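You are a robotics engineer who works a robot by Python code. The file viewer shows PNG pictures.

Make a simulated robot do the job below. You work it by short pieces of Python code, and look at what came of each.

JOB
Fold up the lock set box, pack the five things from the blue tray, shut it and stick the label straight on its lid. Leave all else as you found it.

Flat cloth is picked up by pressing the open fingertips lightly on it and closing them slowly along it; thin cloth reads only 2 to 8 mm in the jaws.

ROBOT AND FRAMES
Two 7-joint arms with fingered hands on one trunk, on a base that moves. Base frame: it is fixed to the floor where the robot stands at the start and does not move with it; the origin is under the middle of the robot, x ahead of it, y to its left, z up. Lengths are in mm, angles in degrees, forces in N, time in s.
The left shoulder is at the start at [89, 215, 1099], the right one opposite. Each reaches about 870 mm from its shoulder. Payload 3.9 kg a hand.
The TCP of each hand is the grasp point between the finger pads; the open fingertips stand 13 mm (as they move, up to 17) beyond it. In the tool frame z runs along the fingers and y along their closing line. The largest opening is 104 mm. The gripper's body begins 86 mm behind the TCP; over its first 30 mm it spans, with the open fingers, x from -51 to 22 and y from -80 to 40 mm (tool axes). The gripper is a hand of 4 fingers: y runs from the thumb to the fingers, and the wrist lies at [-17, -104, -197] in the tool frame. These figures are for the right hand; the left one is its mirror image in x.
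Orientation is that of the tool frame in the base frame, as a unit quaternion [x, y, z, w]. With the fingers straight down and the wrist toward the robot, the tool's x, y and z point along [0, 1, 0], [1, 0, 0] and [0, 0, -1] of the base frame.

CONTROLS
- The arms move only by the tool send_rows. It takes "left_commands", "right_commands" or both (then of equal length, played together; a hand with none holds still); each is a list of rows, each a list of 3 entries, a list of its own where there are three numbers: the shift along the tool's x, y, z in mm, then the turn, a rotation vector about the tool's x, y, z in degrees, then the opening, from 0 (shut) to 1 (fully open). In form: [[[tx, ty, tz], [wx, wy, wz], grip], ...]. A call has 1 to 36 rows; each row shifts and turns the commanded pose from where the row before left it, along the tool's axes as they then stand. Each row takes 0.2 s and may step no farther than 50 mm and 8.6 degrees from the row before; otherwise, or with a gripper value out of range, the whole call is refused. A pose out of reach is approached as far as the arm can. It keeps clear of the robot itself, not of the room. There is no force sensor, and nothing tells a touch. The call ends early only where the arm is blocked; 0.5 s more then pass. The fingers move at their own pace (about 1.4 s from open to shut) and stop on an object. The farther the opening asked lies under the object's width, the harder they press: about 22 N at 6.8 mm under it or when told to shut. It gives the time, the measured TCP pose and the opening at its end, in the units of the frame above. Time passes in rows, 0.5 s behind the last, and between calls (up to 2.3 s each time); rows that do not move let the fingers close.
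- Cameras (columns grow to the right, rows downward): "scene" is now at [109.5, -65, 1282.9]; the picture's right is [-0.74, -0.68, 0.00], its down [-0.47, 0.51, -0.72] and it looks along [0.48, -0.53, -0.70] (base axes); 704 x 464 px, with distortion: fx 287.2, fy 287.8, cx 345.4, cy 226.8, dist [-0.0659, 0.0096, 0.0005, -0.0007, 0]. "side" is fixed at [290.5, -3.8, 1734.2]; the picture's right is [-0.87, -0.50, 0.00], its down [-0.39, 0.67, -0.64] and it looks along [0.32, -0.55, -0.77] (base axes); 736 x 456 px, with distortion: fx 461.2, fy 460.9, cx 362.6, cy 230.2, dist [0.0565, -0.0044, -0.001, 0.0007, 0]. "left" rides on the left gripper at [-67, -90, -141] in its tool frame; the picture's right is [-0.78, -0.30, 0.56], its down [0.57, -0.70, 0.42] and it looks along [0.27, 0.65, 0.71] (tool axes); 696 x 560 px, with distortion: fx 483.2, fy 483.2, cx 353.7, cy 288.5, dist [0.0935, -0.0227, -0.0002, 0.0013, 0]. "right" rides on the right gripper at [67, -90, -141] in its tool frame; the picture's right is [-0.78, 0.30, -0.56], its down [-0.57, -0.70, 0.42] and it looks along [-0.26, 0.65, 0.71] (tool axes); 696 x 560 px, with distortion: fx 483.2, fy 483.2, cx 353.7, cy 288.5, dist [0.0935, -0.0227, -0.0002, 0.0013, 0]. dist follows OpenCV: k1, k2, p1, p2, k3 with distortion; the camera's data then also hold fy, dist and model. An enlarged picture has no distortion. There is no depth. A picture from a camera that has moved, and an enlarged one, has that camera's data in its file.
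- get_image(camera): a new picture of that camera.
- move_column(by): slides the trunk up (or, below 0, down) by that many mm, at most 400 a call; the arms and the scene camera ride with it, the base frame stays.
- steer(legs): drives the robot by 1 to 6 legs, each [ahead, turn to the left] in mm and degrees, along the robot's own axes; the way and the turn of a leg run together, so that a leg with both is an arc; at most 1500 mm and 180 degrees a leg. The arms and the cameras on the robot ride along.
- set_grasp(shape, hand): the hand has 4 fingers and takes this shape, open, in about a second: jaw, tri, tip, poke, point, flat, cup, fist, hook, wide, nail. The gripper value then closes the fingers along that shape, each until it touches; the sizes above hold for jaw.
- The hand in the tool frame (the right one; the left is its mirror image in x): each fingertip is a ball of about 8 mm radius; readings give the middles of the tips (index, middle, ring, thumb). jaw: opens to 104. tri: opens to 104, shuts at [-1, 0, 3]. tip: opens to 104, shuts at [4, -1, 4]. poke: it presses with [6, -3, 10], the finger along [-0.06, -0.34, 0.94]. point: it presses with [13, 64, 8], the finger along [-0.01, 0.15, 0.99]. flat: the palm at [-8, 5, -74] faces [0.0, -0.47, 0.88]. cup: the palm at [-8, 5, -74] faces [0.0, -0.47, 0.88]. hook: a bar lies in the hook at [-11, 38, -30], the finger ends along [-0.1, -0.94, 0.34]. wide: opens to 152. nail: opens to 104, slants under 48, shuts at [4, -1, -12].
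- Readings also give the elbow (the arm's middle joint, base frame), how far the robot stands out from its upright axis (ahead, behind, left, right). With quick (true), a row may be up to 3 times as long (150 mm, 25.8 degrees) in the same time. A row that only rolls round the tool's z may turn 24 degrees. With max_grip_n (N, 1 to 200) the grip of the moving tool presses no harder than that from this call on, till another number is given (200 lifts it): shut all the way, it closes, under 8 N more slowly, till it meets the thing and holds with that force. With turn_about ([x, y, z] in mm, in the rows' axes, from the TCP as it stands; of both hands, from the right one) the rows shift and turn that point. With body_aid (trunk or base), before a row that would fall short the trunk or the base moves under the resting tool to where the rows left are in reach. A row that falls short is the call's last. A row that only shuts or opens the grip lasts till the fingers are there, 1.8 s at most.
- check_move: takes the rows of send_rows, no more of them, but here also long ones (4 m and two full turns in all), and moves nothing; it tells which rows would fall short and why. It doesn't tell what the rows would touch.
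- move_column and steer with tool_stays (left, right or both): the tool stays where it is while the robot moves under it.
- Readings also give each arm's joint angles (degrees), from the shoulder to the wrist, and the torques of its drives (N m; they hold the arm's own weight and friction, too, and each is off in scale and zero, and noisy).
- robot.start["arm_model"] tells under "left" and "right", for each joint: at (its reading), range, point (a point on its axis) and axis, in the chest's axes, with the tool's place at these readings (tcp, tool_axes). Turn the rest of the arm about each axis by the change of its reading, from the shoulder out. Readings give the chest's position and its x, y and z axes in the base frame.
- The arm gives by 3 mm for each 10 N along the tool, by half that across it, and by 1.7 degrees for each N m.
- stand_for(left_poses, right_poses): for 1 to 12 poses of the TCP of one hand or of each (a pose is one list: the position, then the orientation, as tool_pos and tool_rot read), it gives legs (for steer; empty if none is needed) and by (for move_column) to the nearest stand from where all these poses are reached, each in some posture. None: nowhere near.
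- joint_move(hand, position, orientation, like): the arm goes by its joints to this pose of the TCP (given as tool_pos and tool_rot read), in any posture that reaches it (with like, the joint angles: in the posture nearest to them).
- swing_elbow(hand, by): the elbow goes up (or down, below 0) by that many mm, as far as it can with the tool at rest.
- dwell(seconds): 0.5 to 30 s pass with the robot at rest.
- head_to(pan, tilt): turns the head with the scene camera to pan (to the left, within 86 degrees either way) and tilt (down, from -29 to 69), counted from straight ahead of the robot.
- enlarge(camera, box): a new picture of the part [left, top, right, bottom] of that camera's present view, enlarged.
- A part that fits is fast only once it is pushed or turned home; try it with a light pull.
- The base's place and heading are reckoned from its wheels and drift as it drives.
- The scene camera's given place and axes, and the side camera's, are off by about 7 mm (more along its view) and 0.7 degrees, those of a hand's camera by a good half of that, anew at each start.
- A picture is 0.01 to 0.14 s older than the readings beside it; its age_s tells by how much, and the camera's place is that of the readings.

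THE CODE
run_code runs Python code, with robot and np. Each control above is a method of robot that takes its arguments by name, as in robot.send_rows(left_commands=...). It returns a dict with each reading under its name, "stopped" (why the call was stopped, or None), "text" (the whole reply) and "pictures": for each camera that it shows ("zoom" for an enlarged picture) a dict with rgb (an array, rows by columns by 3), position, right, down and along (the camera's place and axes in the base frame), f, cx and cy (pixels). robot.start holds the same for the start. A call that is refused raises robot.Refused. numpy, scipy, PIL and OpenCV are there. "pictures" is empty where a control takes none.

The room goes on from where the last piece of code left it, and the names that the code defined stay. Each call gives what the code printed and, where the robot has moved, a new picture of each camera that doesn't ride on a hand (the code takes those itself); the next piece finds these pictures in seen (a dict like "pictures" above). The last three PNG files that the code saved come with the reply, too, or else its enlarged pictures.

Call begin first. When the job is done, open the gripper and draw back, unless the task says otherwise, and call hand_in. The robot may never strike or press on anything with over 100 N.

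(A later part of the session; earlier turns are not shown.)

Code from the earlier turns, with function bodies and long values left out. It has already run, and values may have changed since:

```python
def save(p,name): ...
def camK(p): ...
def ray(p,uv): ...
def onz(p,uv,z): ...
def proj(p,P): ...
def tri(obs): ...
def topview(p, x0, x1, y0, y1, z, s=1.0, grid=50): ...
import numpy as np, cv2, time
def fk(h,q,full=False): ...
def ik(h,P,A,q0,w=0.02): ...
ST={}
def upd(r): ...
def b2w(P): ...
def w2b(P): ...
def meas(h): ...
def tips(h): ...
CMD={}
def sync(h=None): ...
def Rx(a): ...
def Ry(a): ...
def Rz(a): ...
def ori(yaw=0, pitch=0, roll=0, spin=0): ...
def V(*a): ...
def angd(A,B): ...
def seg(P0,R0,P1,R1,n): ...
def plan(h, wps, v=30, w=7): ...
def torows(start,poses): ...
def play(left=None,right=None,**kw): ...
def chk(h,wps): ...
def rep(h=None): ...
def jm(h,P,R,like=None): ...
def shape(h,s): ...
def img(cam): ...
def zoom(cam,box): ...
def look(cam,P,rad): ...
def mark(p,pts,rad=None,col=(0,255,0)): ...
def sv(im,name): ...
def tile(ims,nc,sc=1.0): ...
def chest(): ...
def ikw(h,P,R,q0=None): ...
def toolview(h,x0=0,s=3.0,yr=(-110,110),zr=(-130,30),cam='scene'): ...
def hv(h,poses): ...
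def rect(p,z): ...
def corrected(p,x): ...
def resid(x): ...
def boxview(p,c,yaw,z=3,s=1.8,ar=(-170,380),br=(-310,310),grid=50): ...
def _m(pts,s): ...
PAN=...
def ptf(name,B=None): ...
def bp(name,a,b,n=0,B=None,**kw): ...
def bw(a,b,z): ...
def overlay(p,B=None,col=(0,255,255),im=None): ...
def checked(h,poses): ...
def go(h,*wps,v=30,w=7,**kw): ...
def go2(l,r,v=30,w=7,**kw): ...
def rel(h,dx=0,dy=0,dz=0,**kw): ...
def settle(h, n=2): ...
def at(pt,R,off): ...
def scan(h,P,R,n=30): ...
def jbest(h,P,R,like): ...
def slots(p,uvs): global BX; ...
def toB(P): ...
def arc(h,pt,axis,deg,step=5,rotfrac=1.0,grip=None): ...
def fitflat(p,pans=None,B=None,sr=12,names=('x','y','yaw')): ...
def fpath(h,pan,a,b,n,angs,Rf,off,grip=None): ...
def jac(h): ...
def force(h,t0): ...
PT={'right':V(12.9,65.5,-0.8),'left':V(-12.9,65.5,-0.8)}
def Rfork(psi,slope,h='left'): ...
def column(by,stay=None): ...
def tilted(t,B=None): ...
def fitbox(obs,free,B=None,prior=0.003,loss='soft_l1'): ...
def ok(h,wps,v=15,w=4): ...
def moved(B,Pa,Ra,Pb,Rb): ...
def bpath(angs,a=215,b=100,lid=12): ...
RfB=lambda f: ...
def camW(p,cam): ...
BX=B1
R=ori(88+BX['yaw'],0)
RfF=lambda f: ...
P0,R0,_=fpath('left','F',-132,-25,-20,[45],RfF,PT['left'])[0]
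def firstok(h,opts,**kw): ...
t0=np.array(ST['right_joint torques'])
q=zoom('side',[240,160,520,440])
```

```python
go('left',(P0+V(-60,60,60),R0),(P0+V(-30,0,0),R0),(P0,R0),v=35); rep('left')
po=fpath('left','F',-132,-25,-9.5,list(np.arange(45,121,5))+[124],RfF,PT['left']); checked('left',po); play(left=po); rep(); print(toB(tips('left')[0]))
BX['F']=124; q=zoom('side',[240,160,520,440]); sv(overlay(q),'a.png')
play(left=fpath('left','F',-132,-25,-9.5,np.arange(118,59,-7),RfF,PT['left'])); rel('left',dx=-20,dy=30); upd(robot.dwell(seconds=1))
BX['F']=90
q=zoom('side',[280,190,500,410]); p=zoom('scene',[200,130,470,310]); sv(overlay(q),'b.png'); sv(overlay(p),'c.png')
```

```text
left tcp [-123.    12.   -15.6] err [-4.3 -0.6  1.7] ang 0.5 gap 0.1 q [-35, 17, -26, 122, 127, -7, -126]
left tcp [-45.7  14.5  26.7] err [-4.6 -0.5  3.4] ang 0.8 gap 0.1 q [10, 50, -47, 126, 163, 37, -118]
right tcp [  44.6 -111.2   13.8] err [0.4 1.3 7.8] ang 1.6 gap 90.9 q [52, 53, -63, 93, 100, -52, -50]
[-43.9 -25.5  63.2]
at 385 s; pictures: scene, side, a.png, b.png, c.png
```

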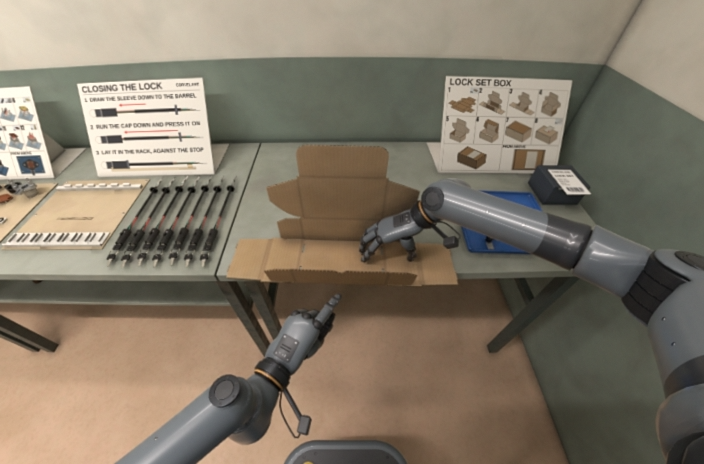

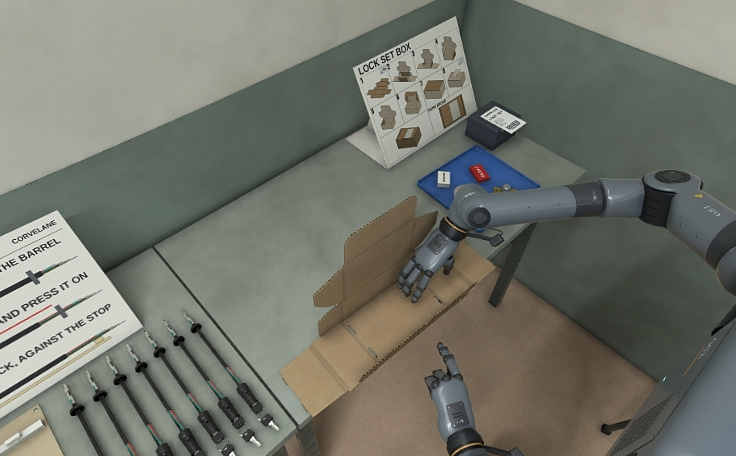

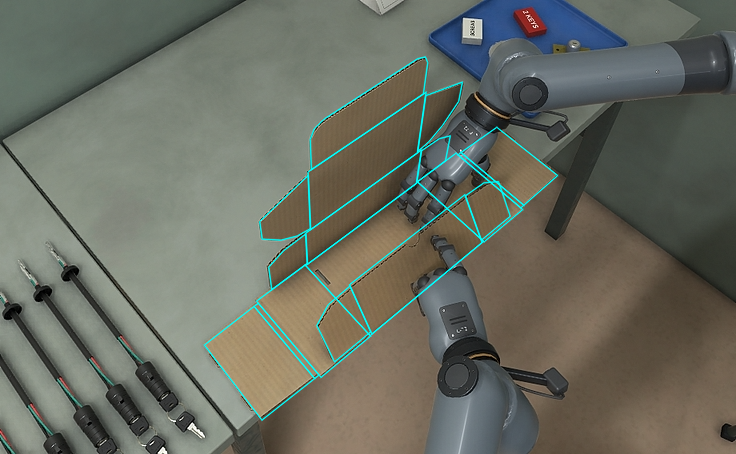

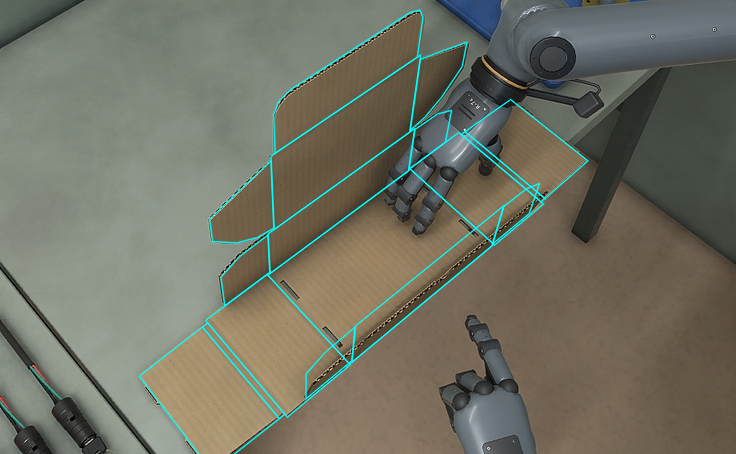

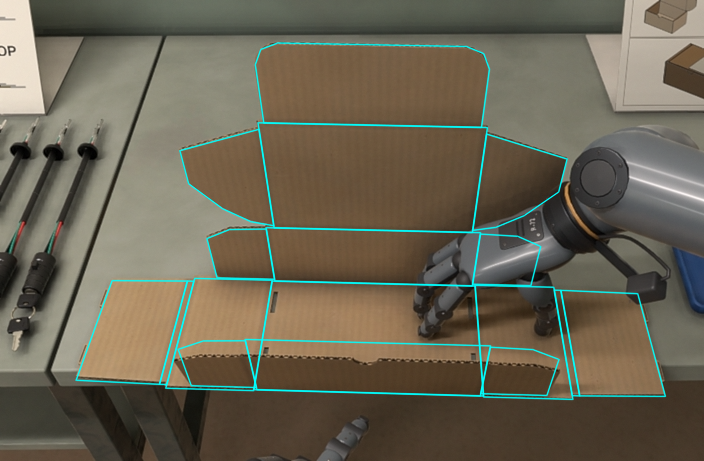

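```python
def fang(p,uvs):
    return fitbox([(p,uv,k) for uv,k in uvs],['F'])
fang(p,[((175,360),('eFL',-132,168)),((559,368),('eFR',-132,-168))])
def pushF(top,hold):
    P0,R0,_=fpath('left','F',-132,-25,-16,[70],RfF,PT['left'])[0]; go('left',(P0,R0))
    play(left=fpath('left','F',-132,-25,-9.5,list(np.arange(75,top-2,6))+[top],RfF,PT['left'])); upd(robot.dwell(seconds=hold)); t=toB(tips('left')[0])
    print('tip',t,'angle',np.degrees(np.arctan2(t[2]-1.5,-(t[0]+67))+np.arcsin(9.5/np.hypot(t[2]-1.5,t[0]+67))))
    play(left=fpath('left','F',-132,-25,-9.5,np.arange(top-6,64,-8),RfF,PT['left'])); rel('left',dx=-20,dy=30); upd(robot.dwell(seconds=1))
pushF(128,1.5)
q=zoom('side',[280,190,500,410]); p=zoom('scene',[200,130,470,310]); sv(overlay(q),'b.png'); sv(overlay(p),'c.png')
```

```text
{'F': 81.2} res [1.1 1.3]
tip [-41.4 -24.6  60. ] angle 122.15538248310078
at 398 s; pictures: scene, side, b.png, c.png
```

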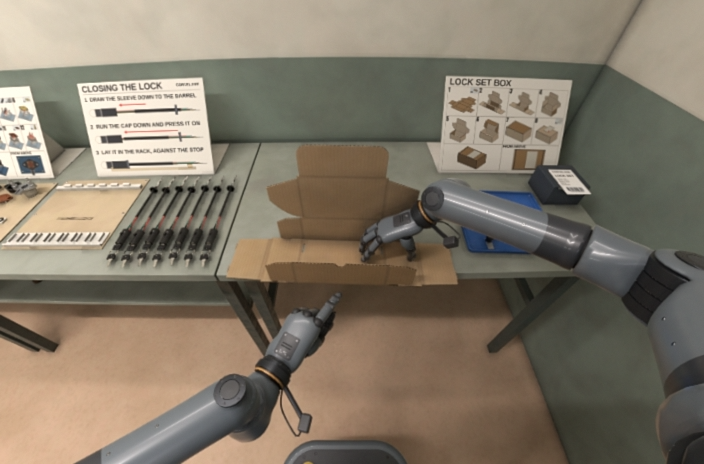

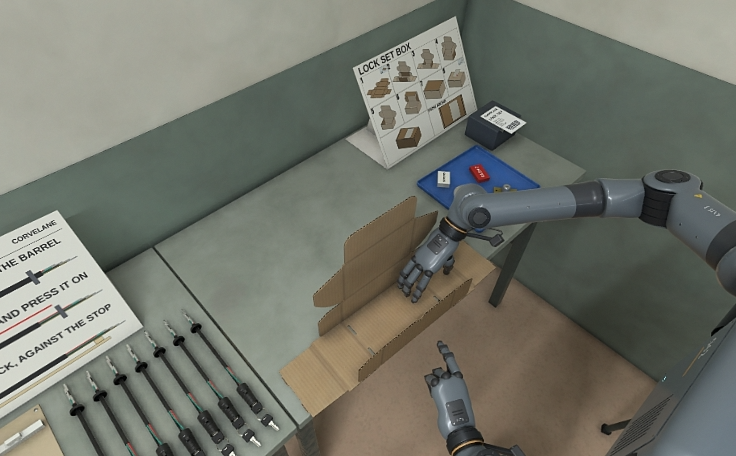

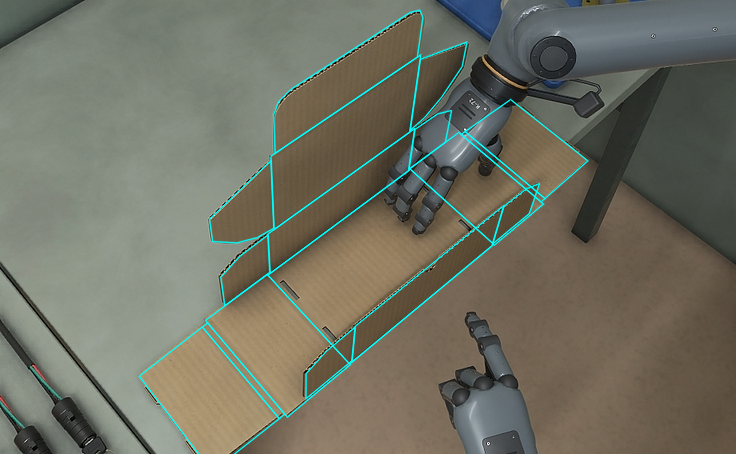

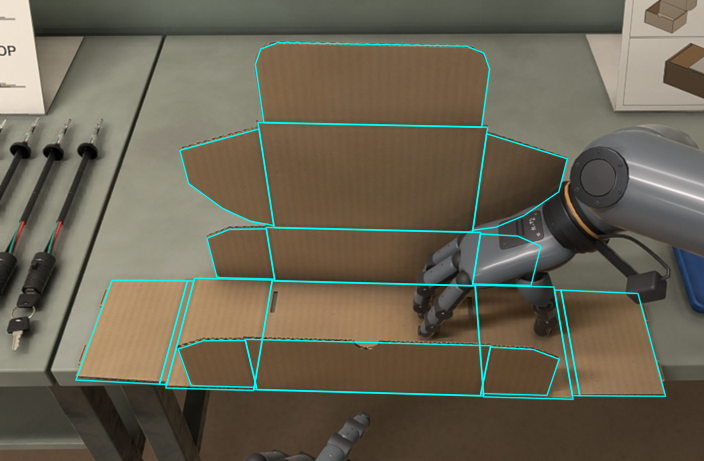

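```python
BX['F']=90.5
go('left',(V(-150,200,60),ori(-50,35)),v=35)
go('right',(bw(4,-120,40),None,0.68),(bw(0,-125,115),),v=20)
R=ori(BX['yaw'],0)
firstok('right',[[(bw(-30,-70,125),ori(45,5)),(bw(-8,-15,120),R)]],v=25); settle('right'); rep('right'); print(ST['right_fingertips'])
go('right',(bw(0,-15,90),),(bw(-1,-15,24),),v=12); settle('right'); t0=np.array(ST['right_joint torques'])
go('right',(bw(-4.5,-15,22),),(bw(-4.5,-15,8),),v=4); rep('right'); print(force('right',t0),[toB(t) for t in tips('right')])
q=zoom('side',[280,190,500,410]); sv(overlay(q),'b.png'); sv(overlay(img('right')),'c.png')
```

```text
option 0
right tcp [ 31.7 -11.6 120.2] err [-0.2  0.4  0.2] ang 0.2 gap 70.7 q [54, 39, -66, 115, 27, -89, 83]
[[10.3, 43.5, 4.2], [-11.1, 43.8, 4.2], [-33.2, 44.3, -0.1], [-0.1, -44.4, 2.4]]
right tcp [ 34.8 -12.2  16.4] err [-0.5 -0.1  8.4] ang 0.7 gap 70.6 q [48, 36, -74, 104, 17, -77, 86]
[ 6.2  1.5 11.3] [array([38.5, -4.7, 12.6]), array([ 37.9, -26.5,  14.2]), array([ 39.3, -48.3,  16.6]), array([-49.4, -15.2,  13.6])]
at 413 s; pictures: scene, side, b.png, c.png
```

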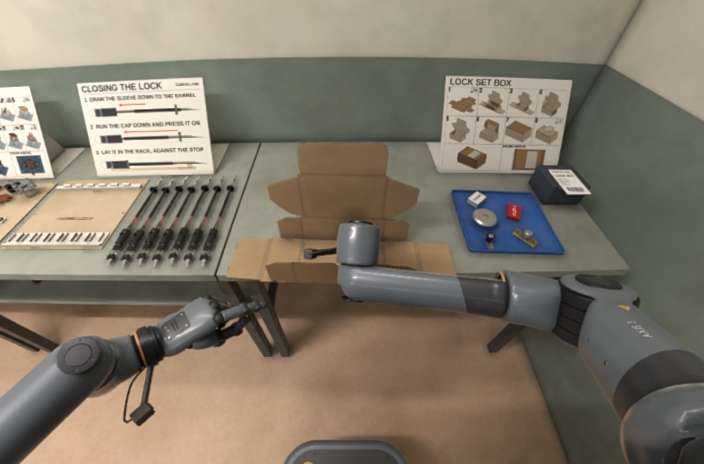

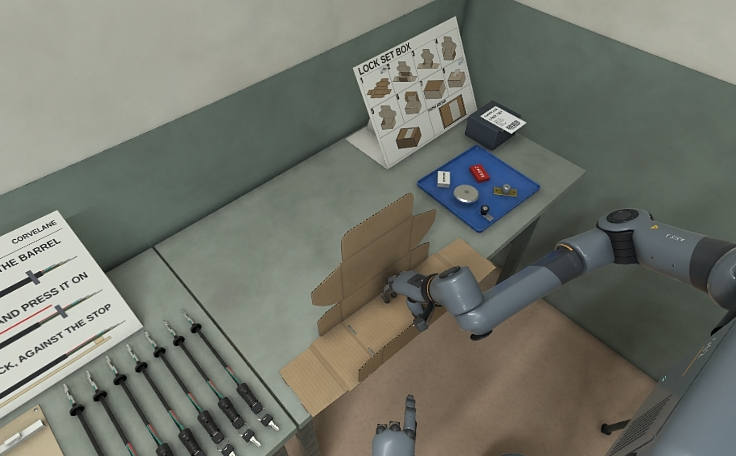

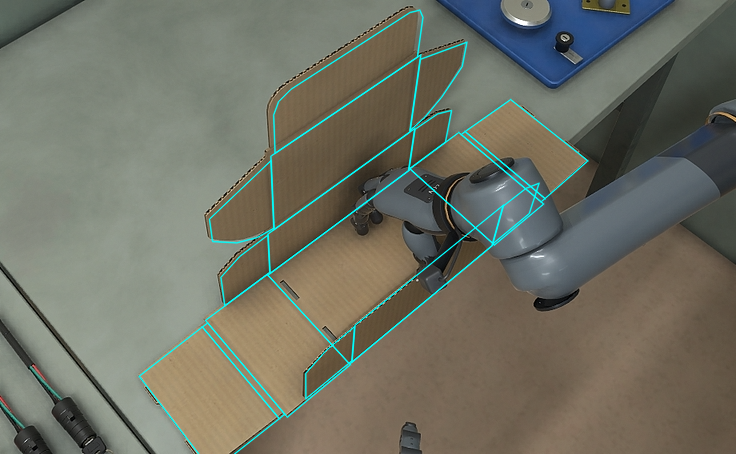

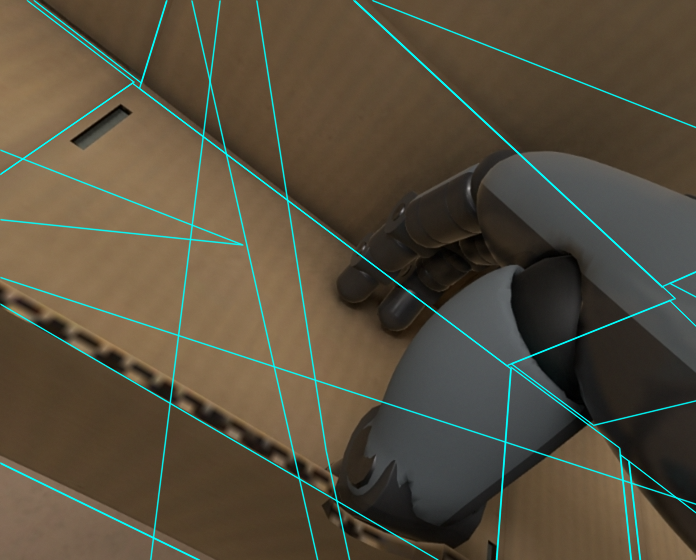

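```python
def overlay(p,B=None,col=(0,255,255),im=None,pans=None):
    im=p['rgb'].copy() if im is None else im
    for n,(par,hp,ax,o) in PAN.items():
        if pans and n not in pans: continue
        o=np.array(o+[o[0]],float); R_,t_=ptf(n,B or BX)
        pts=np.concatenate([np.linspace(o[i],o[i+1],12) for i in range(len(o)-1)]); P=np.c_[pts,np.zeros(len(pts))]@R_.T+t_
        d=(P-p['position']); dz=d@p['along']; good=(dz>20)&(dz/np.linalg.norm(d,axis=1)>0.55)
        uv=proj(p,P)
        for i in range(len(uv)-1):
            if good[i] and good[i+1]: cv2.line(im,tuple((uv[i]*16).astype(int).tolist()),tuple((uv[i+1]*16).astype(int).tolist()),col,1,cv2.LINE_AA,4)
    return im
def RfE(h,front):
    s_=1 if h=='left' else -1
    if front: return lambda f: ori(BX['yaw']+s_*(-65-np.clip(f,0,125)*0.2),32)
    return lambda f: ori(BX['yaw']+s_*(-100+np.clip(f,0,125)*0.16),32)
def earpath(h,pan,angs,r=45,z=38):
    s_=1 if pan[-1]=='L' else -1; fr=pan[1]=='F'
    return fpath(h,pan,(-1 if fr else 1)*(67+z-1.5),s_*(106+r),-9.5,angs,RfE(h,fr),PT[h])
po=earpath('left','eFL',list(range(-20,126,5))); print(po[0][0])
go('left',po[0][:2],v=25); settle('left'); rep('left'); checked('left',po)
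play(left=earpath('left','eFL',range(-15,61,5))); print(toB(tips('left')[0]),toB(bp('eFL',-103.5,151,-9.5,eFL=60)))
BX['eFL']=60; q=zoom('side',[280,220,460,400]); sv(overlay(q),'a.png')
```

```text
[-55.1 206.6   2.8]
left tcp [-55.6 207.5   1.8] err [-0.5  0.9 -1.1] ang 0.5 gap 0.0 q [-8, 53, -10, 107, 116, -51, -78]
[-33.4 141.2  35.2] [-32.5 136.7  37.7]
at 420 s; pictures: scene, side, a.png
```

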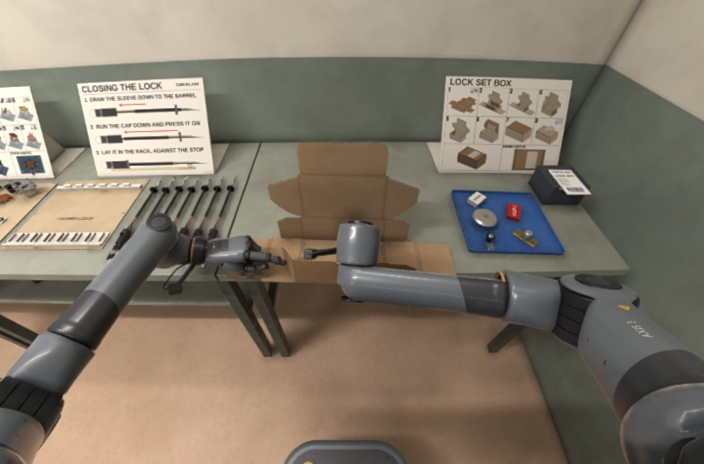

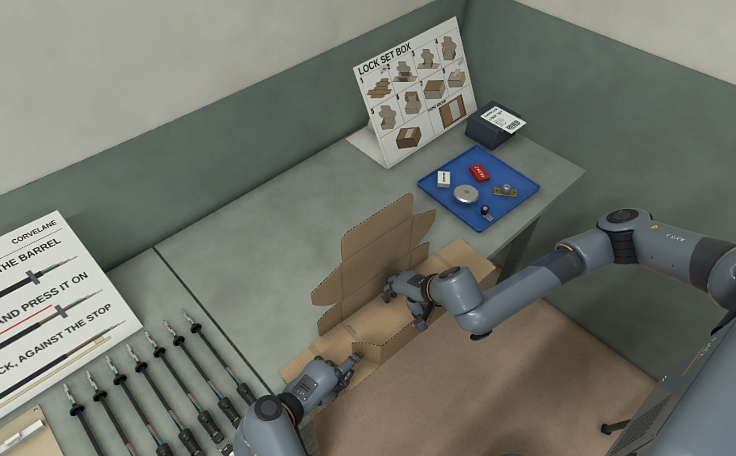

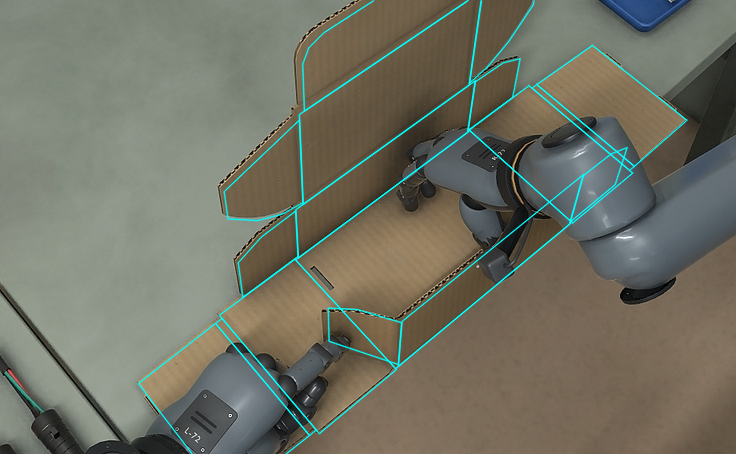

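```python
def earang(h,pan):
    t=toB(tips(h)[0]); s_=1 if pan[-1]=='L' else -1; fr=pan[1]=='F'
    u=s_*t[1]-106; w_=(t[0]+67) if fr else (67-t[0])
    return np.degrees(np.arctan2(w_,u)+np.arcsin(9.5/np.hypot(u,w_)))
play(left=earpath('left','eFL',range(65,131,5))); print(earang('left','eFL')); upd(robot.dwell(seconds=1.5))
play(left=earpath('left','eFL',range(122,60,-10))); go('left',(CMD['left'][0]+V(0,60,25),)); upd(robot.dwell(seconds=1))
BX['eFL']=90; q=zoom('side',[280,220,460,400]); sv(overlay(q),'a.png'); sv(overlay(img('left')),'b.png')
```

```text
129.45869736180086
at 428 s; pictures: scene, side, a.png, b.png
```

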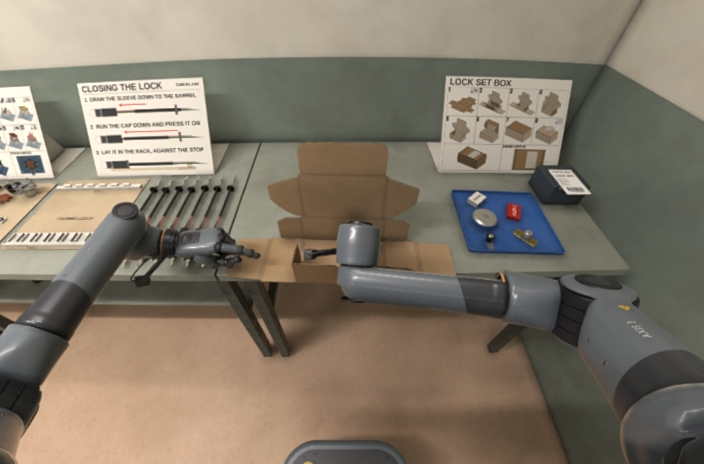

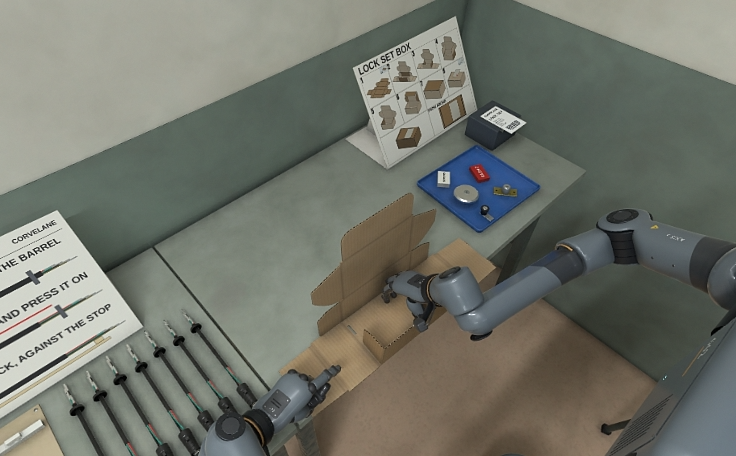

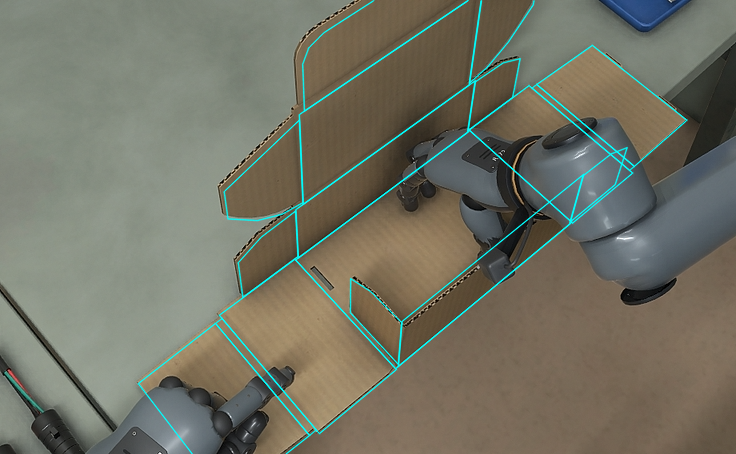

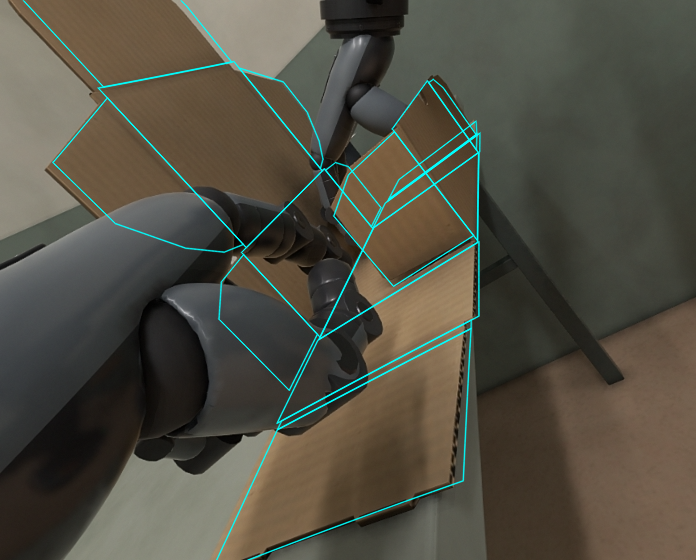

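```python
BX['B']=88.5
go('right',(bw(-4.5,-15,24),),(bw(12.5,-15,24),),v=8); go('right',(bw(12.5,-15,8),),v=4); rep('right')
po=earpath('left','eBL',list(range(-20,131,5))); P0,R0,_=po[0]
eb=Rz(BX['yaw'])@V(0,1,0)
go('left',(P0+eb*60+V(0,0,15),R0),(P0,R0),v=20); settle('left'); rep('left'); checked('left',po)
play(left=earpath('left','eBL',range(-15,61,5))); print(earang('left','eBL'),toB(tips('left')[0]))
BX['eBL']=60; q=zoom('side',[280,220,460,400]); sv(overlay(q),'a.png')
```

```text
right tcp [ 53.  -13.1  14.7] err [ 0.7 -0.3  6.7] ang 0.8 gap 68.9 q [48, 34, -74, 101, 18, -75, 85]
left hand would fall short: row 5, 6, 7, 8 (row 5: the arm is stretched; short by 20.0 mm and 3.0 degrees; no clear posture reaches the last pose from here; it does with the base 100.0 mm ahead and 0.0 to the left and the trunk moved by -150.0; with body_aid the robot looks for a place from which the rows are in reach)
Traceback (most recent call last):
  File "code66", line 6, in <module>
    go('left',(P0+eb*60+V(0,0,15),R0),(P0,R0),v=20); settle('left'); rep('left'); checked('left',po)
    ~~^^^^^^^^^^^^^^^^^^^^^^^^^^^^^^^^^^^^^^^^^^^^^
RuntimeError: reach
at 431 s; pictures: scene, side
```

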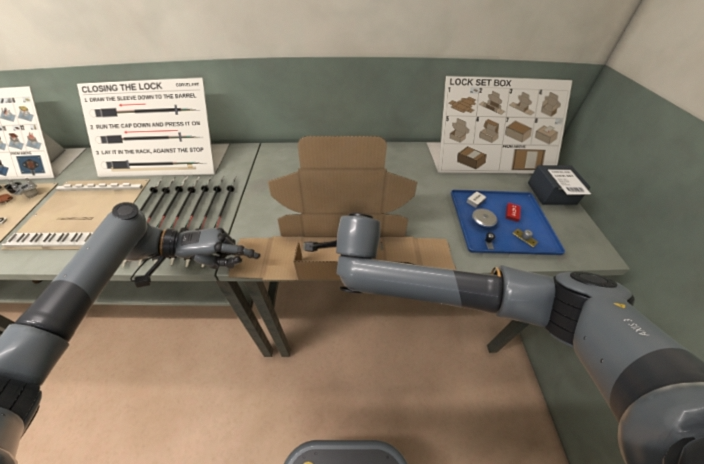

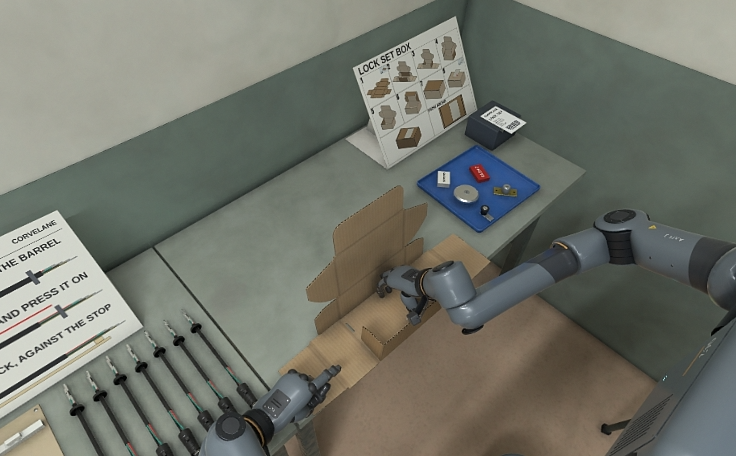

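```python
q=zoom('side',[270,170,510,400]); p=zoom('scene',[200,120,470,300]); Rp=img('right')
sv(overlay(q),'a.png'); sv(overlay(p),'b.png'); sv(overlay(Rp),'c.png'); print(ST['right_fingertips'])
```

```text
[[10.3, 43.5, 4.2], [-11.7, 42.3, 4.3], [-33.2, 44.3, -0.1], [-0.9, -45.1, 1.5]]
at 431 s; pictures: a.png, b.png, c.png
```

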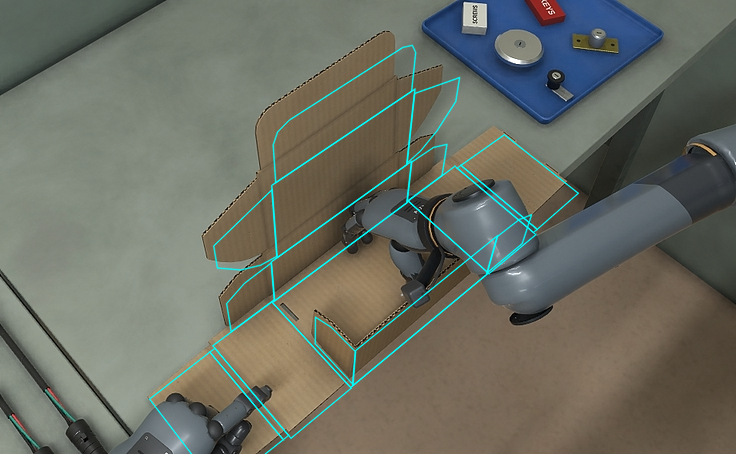

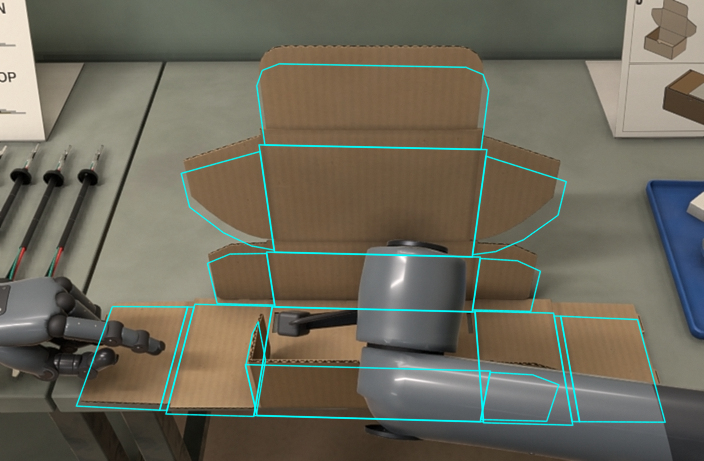

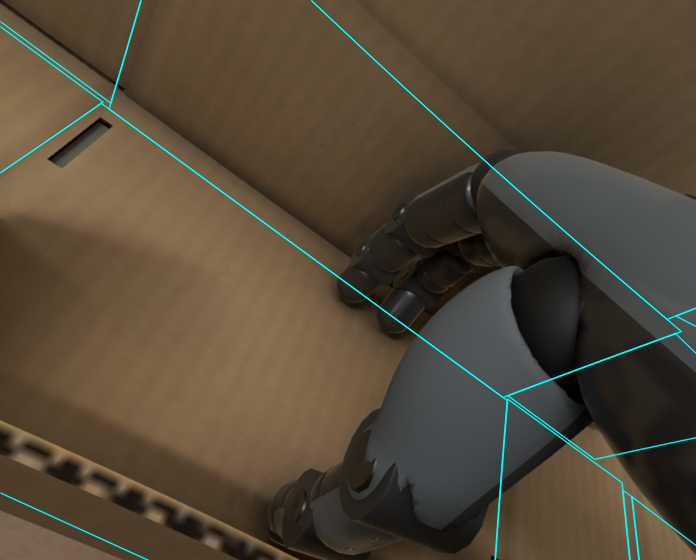

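```python
ob=[(q,(289,312),('floor',35,102.5)),(q,(500,128),('iR',62,-281)),(q,(202,236),('dL',247,172)),(q,(443,66),('dR',247,-172)),(q,(219,296),('eBL',132,168)),(q,(313,311),('eFL',-132,168)),(q,(352,343),('F',-150,106)),
(p,(115,302),('iL',62,281)),(p,(82,397),('iL',-62,281)),(p,(636,305),('iR',62,-281)),(p,(184,161),('dL',247,172)),(p,(560,160),('dR',247,-172)),(p,(209,252),('eBL',132,168)),(p,(537,255),('eBR',132,-168)),(Rp,(80,142),('floor',35,102.5))]
BX['eBL']=0
BX=fitbox(ob,['x','y','yaw','B','lid','F','eFL'])
print(toB(meas('right')[0]))
sv(overlay(q),'a.png')
for yaw in [-90,-80,-70]:
    R=ori(BX['yaw']+yaw,28); P=at(bp('eBL',67+36,151,-9.5,eBL=-15),R,PT['left']); print(yaw,ikw('left',P,R),ikw('left',P+V(0,50,10),R)[1])
```

```text
{'x': 52.2, 'y': 1.1, 'yaw': -0.9, 'B': 83.8, 'lid': 3.3, 'F': 88.6, 'eFL': 91.0} res [0.3 8.3 1.9 0.6 1.8 2.  0.9 1.8 3.5 3.2 0.7 3.9 1.2 1.1 1.4]
[  1.  -14.1  14.7]
-90 (array([  57.1,   25.4,   -7.8,   20.5,   90.6,  -86.9, -104.4]), np.float64(26.962018585294476)) 33.31359656618795
-80 (array([  55.2,   25.8,   -5.4,   20.7,   92.1,  -84.7, -100.8]), np.float64(4.636235318518283)) 11.38407043779995
-70 (array([ 37.3,  36.7, -20.6,  54.6, 109.3, -67.7, -83.6]), np.float64(0.012969656762095457)) 0.023533957080083646
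at 431 s; pictures: a.png
```

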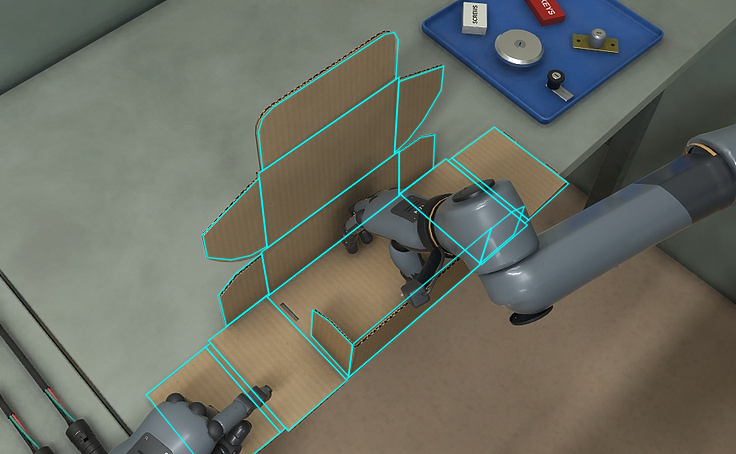

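```python
go('right',(bw(1,-14,24),),v=8)
column(-70,'both'); print(chest()[0]); rep()
R=ori(BX['yaw'],0)
go('right',(bw(-5,3,24),R),v=8); go('right',(bw(-33,3,24),),v=3); go('right',(bw(-28,3,24),),v=3); upd(robot.dwell(seconds=1)); rep('right')
B0=dict(BX); B0.update(x=BX['x']-22,B=89,lid=0)
q=zoom('side',[270,170,510,400]); p=zoom('scene',[190,110,480,310]); Rp=img('right')
B1=fitflat(p,['iL','iR','oL','oR'],B=B0,sr=10); BX=B1
sv(overlay(q),'a.png'); sv(overlay(p),'b.png'); sv(overlay(Rp),'c.png'); print(toB(meas('right')[0]))
```

```text
[-515.9   -3.3  321.9]
left tcp [ 19.3 257.7  25.7] err [0. 0. 0.] ang 0.0 gap 96.4 q [15, 56, -9, 88, 124, -74, -77]
right tcp [ 53.2 -12.5  26. ] err [0. 0. 0.] ang 0.0 gap 73.1 q [54, 38, -68, 109, 26, -83, 82]
right tcp [23.2  3.4 22.8] err [-1.  -1.2 -1.2] ang 0.5 gap 69.2 q [52, 36, -70, 112, 24, -87, 84]
flat fit [32.1  0.6  0.1] 31 med res 0.38
[-8.9  2.8 22.8]
at 438 s; pictures: scene, side, a.png, b.png, c.png
```

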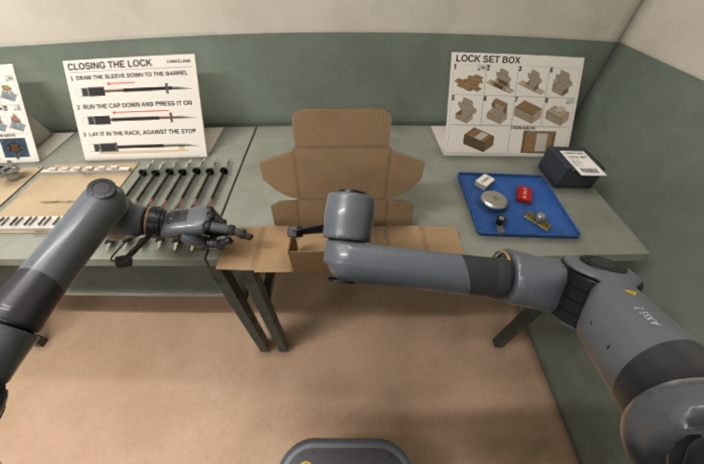

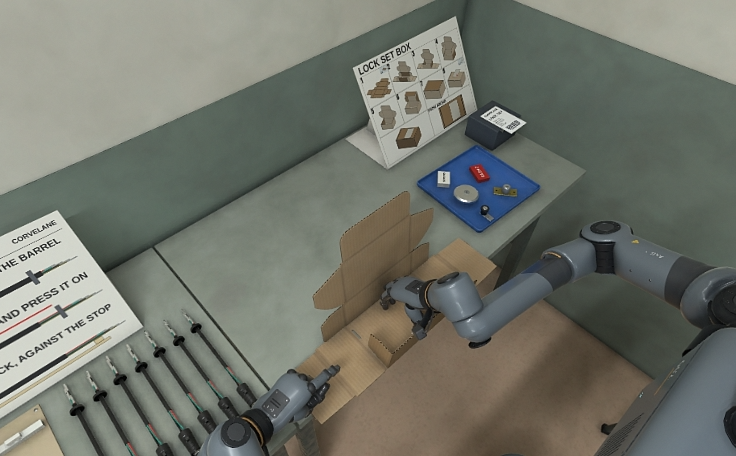

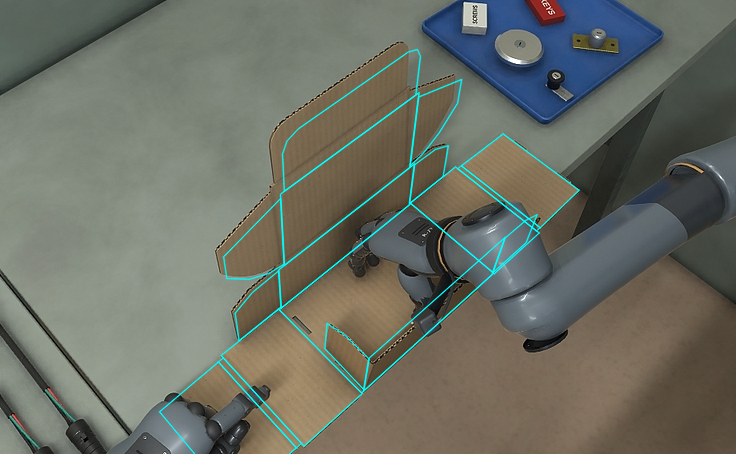

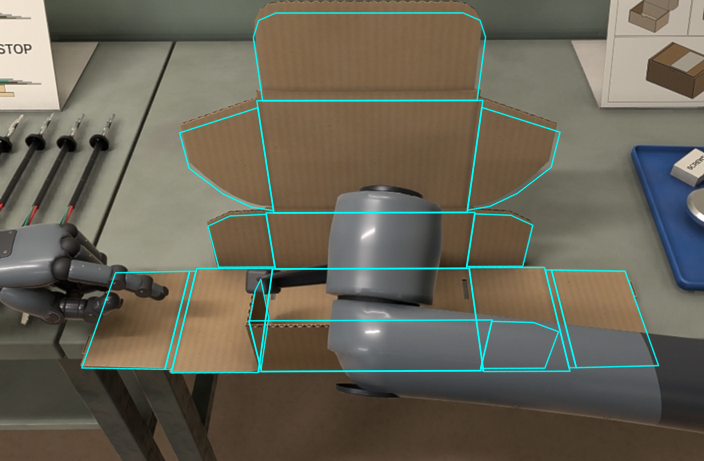

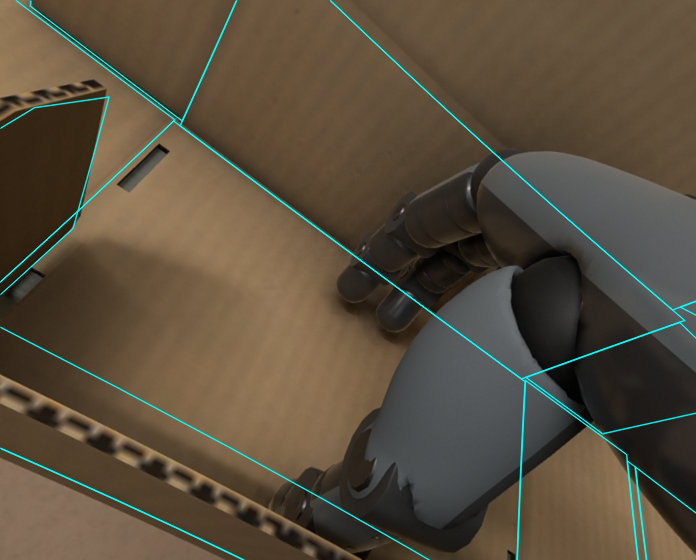

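```python
go('right',(bw(-6,0,24),),v=3)
q1=zoom('side',[300,180,440,380]); upd(robot.dwell(seconds=20)); q2=zoom('side',[300,180,440,380])
BX.update(B=86,F=86)
d=np.abs(q1['rgb'].astype(int)-q2['rgb'].astype(int)).clip(0,60)*4
sv(tile([overlay(q2),d.astype(np.uint8)],2),'a.png')
```

```text
at 459 s; pictures: scene, side, a.png
```

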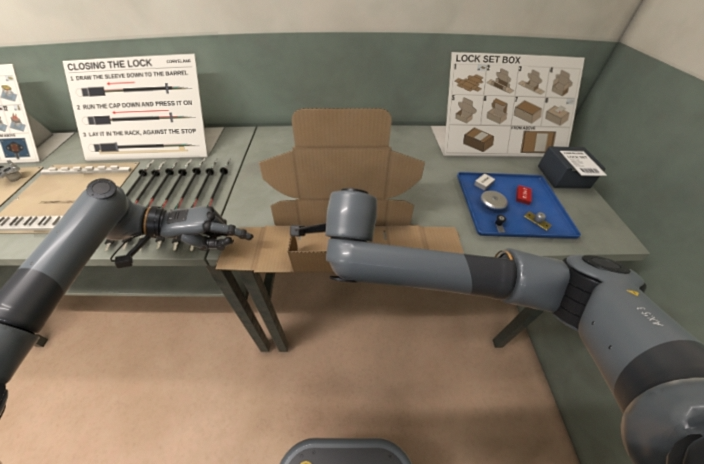

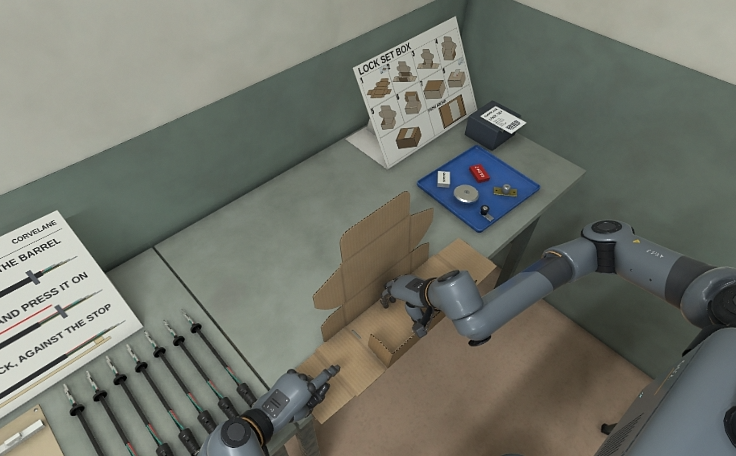

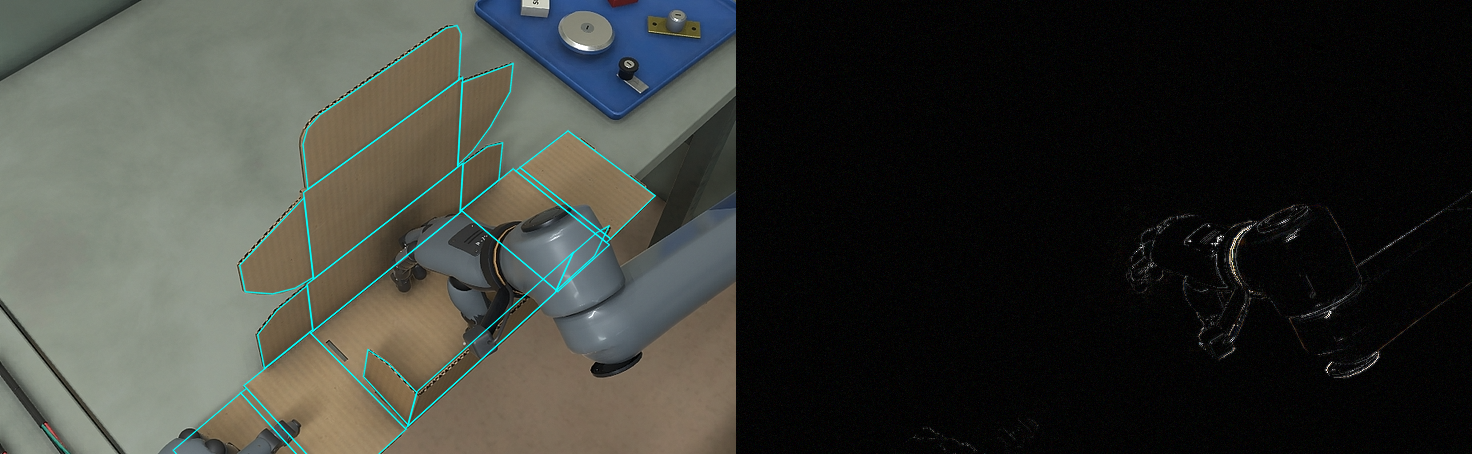

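```python
t0=np.array(ST['right_joint torques']); go('right',(bw(-7,0,9),),v=4); print(force('right',t0),toB(meas('right')[0]))
def RfE(h,front):
    s_=1 if h=='left' else -1
    if front: return lambda f: ori(BX['yaw']+s_*(-65-np.clip(f,0,125)*0.2),32)
    return lambda f: ori(BX['yaw']+s_*(-88+np.clip(f,0,125)*0.08),28)
BX['B']=88
po=earpath('left','eBL',list(range(-15,131,5))); P0,R0,_=po[0]
eb=Rz(BX['yaw'])@V(0,1,0)
go('left',(P0+eb*55+V(0,0,15),R0),(P0,R0),v=20); settle('left'); rep('left'); checked('left',po); print([toB(t) for t in tips('left')])
play(left=earpath('left','eBL',range(-10,61,5))); print(earang('left','eBL'),toB(tips('left')[0]))
BX['eBL']=60; q=zoom('side',[280,220,460,400]); sv(overlay(q),'a.png')
```

```text
[ 2.1 -4.  15.5] [-7.2 -0.6 14.8]
left tcp [131.8 207.2   6.4] err [-0.1  1.6  0.6] ang 0.4 gap 96.4 q [50, 36, -19, 43, 108, -89, -89]
[array([ 88.2, 150.8,  36.6]), array([109. , 240.4,  52.2]), array([128.9, 245.4,  55.5]), array([ 80.9, 191.1,  43.6])]
53.24310068788518 [ 31.7 144.2  37.5]
at 467 s; pictures: scene, side, a.png
```

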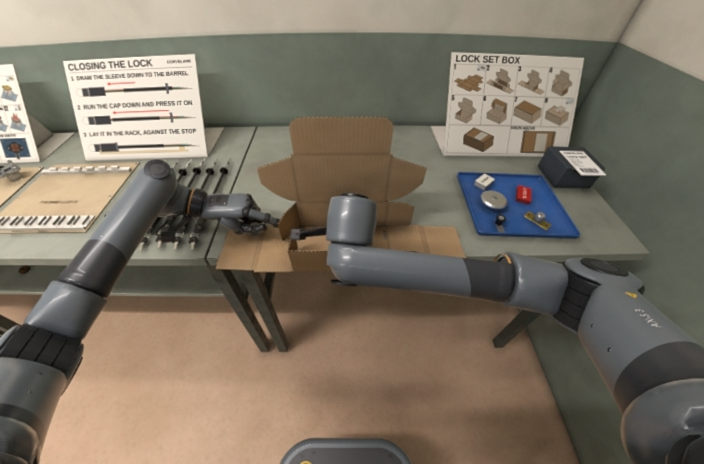

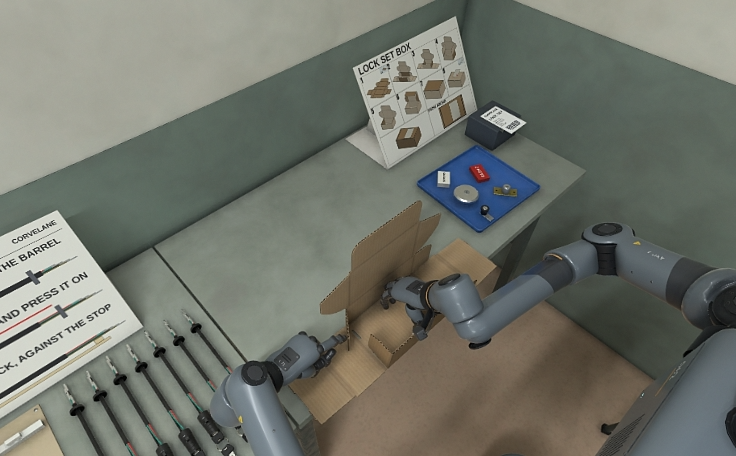

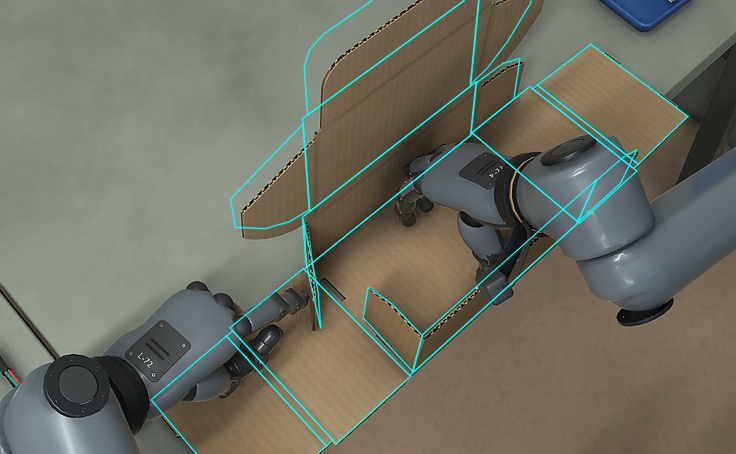

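```python
play(left=earpath('left','eBL',range(65,131,5),r=43)); print(earang('left','eBL'),toB(tips('left')[0]))
e=earang('left','eBL')
if e<129:
    play(left=earpath('left','eBL',[130+min(10,131-e)],r=43)); print(earang('left','eBL'))
upd(robot.dwell(seconds=1.5))
play(left=earpath('left','eBL',range(122,70,-10),r=43)); go('left',(CMD['left'][0]+V(-10,75,15),)); upd(robot.dwell(seconds=1))
BX['eBL']=90; BX['B']=90; q=zoom('side',[280,220,460,400]); sv(overlay(q),'a.png'); sv(overlay(img('left')),'b.png'); sv(overlay(img('right')),'c.png')
```

```text
124.38269380777966 [27.9 90.8 39.6]
132.54399569685378
at 476 s; pictures: scene, side, a.png, b.png, c.png
```

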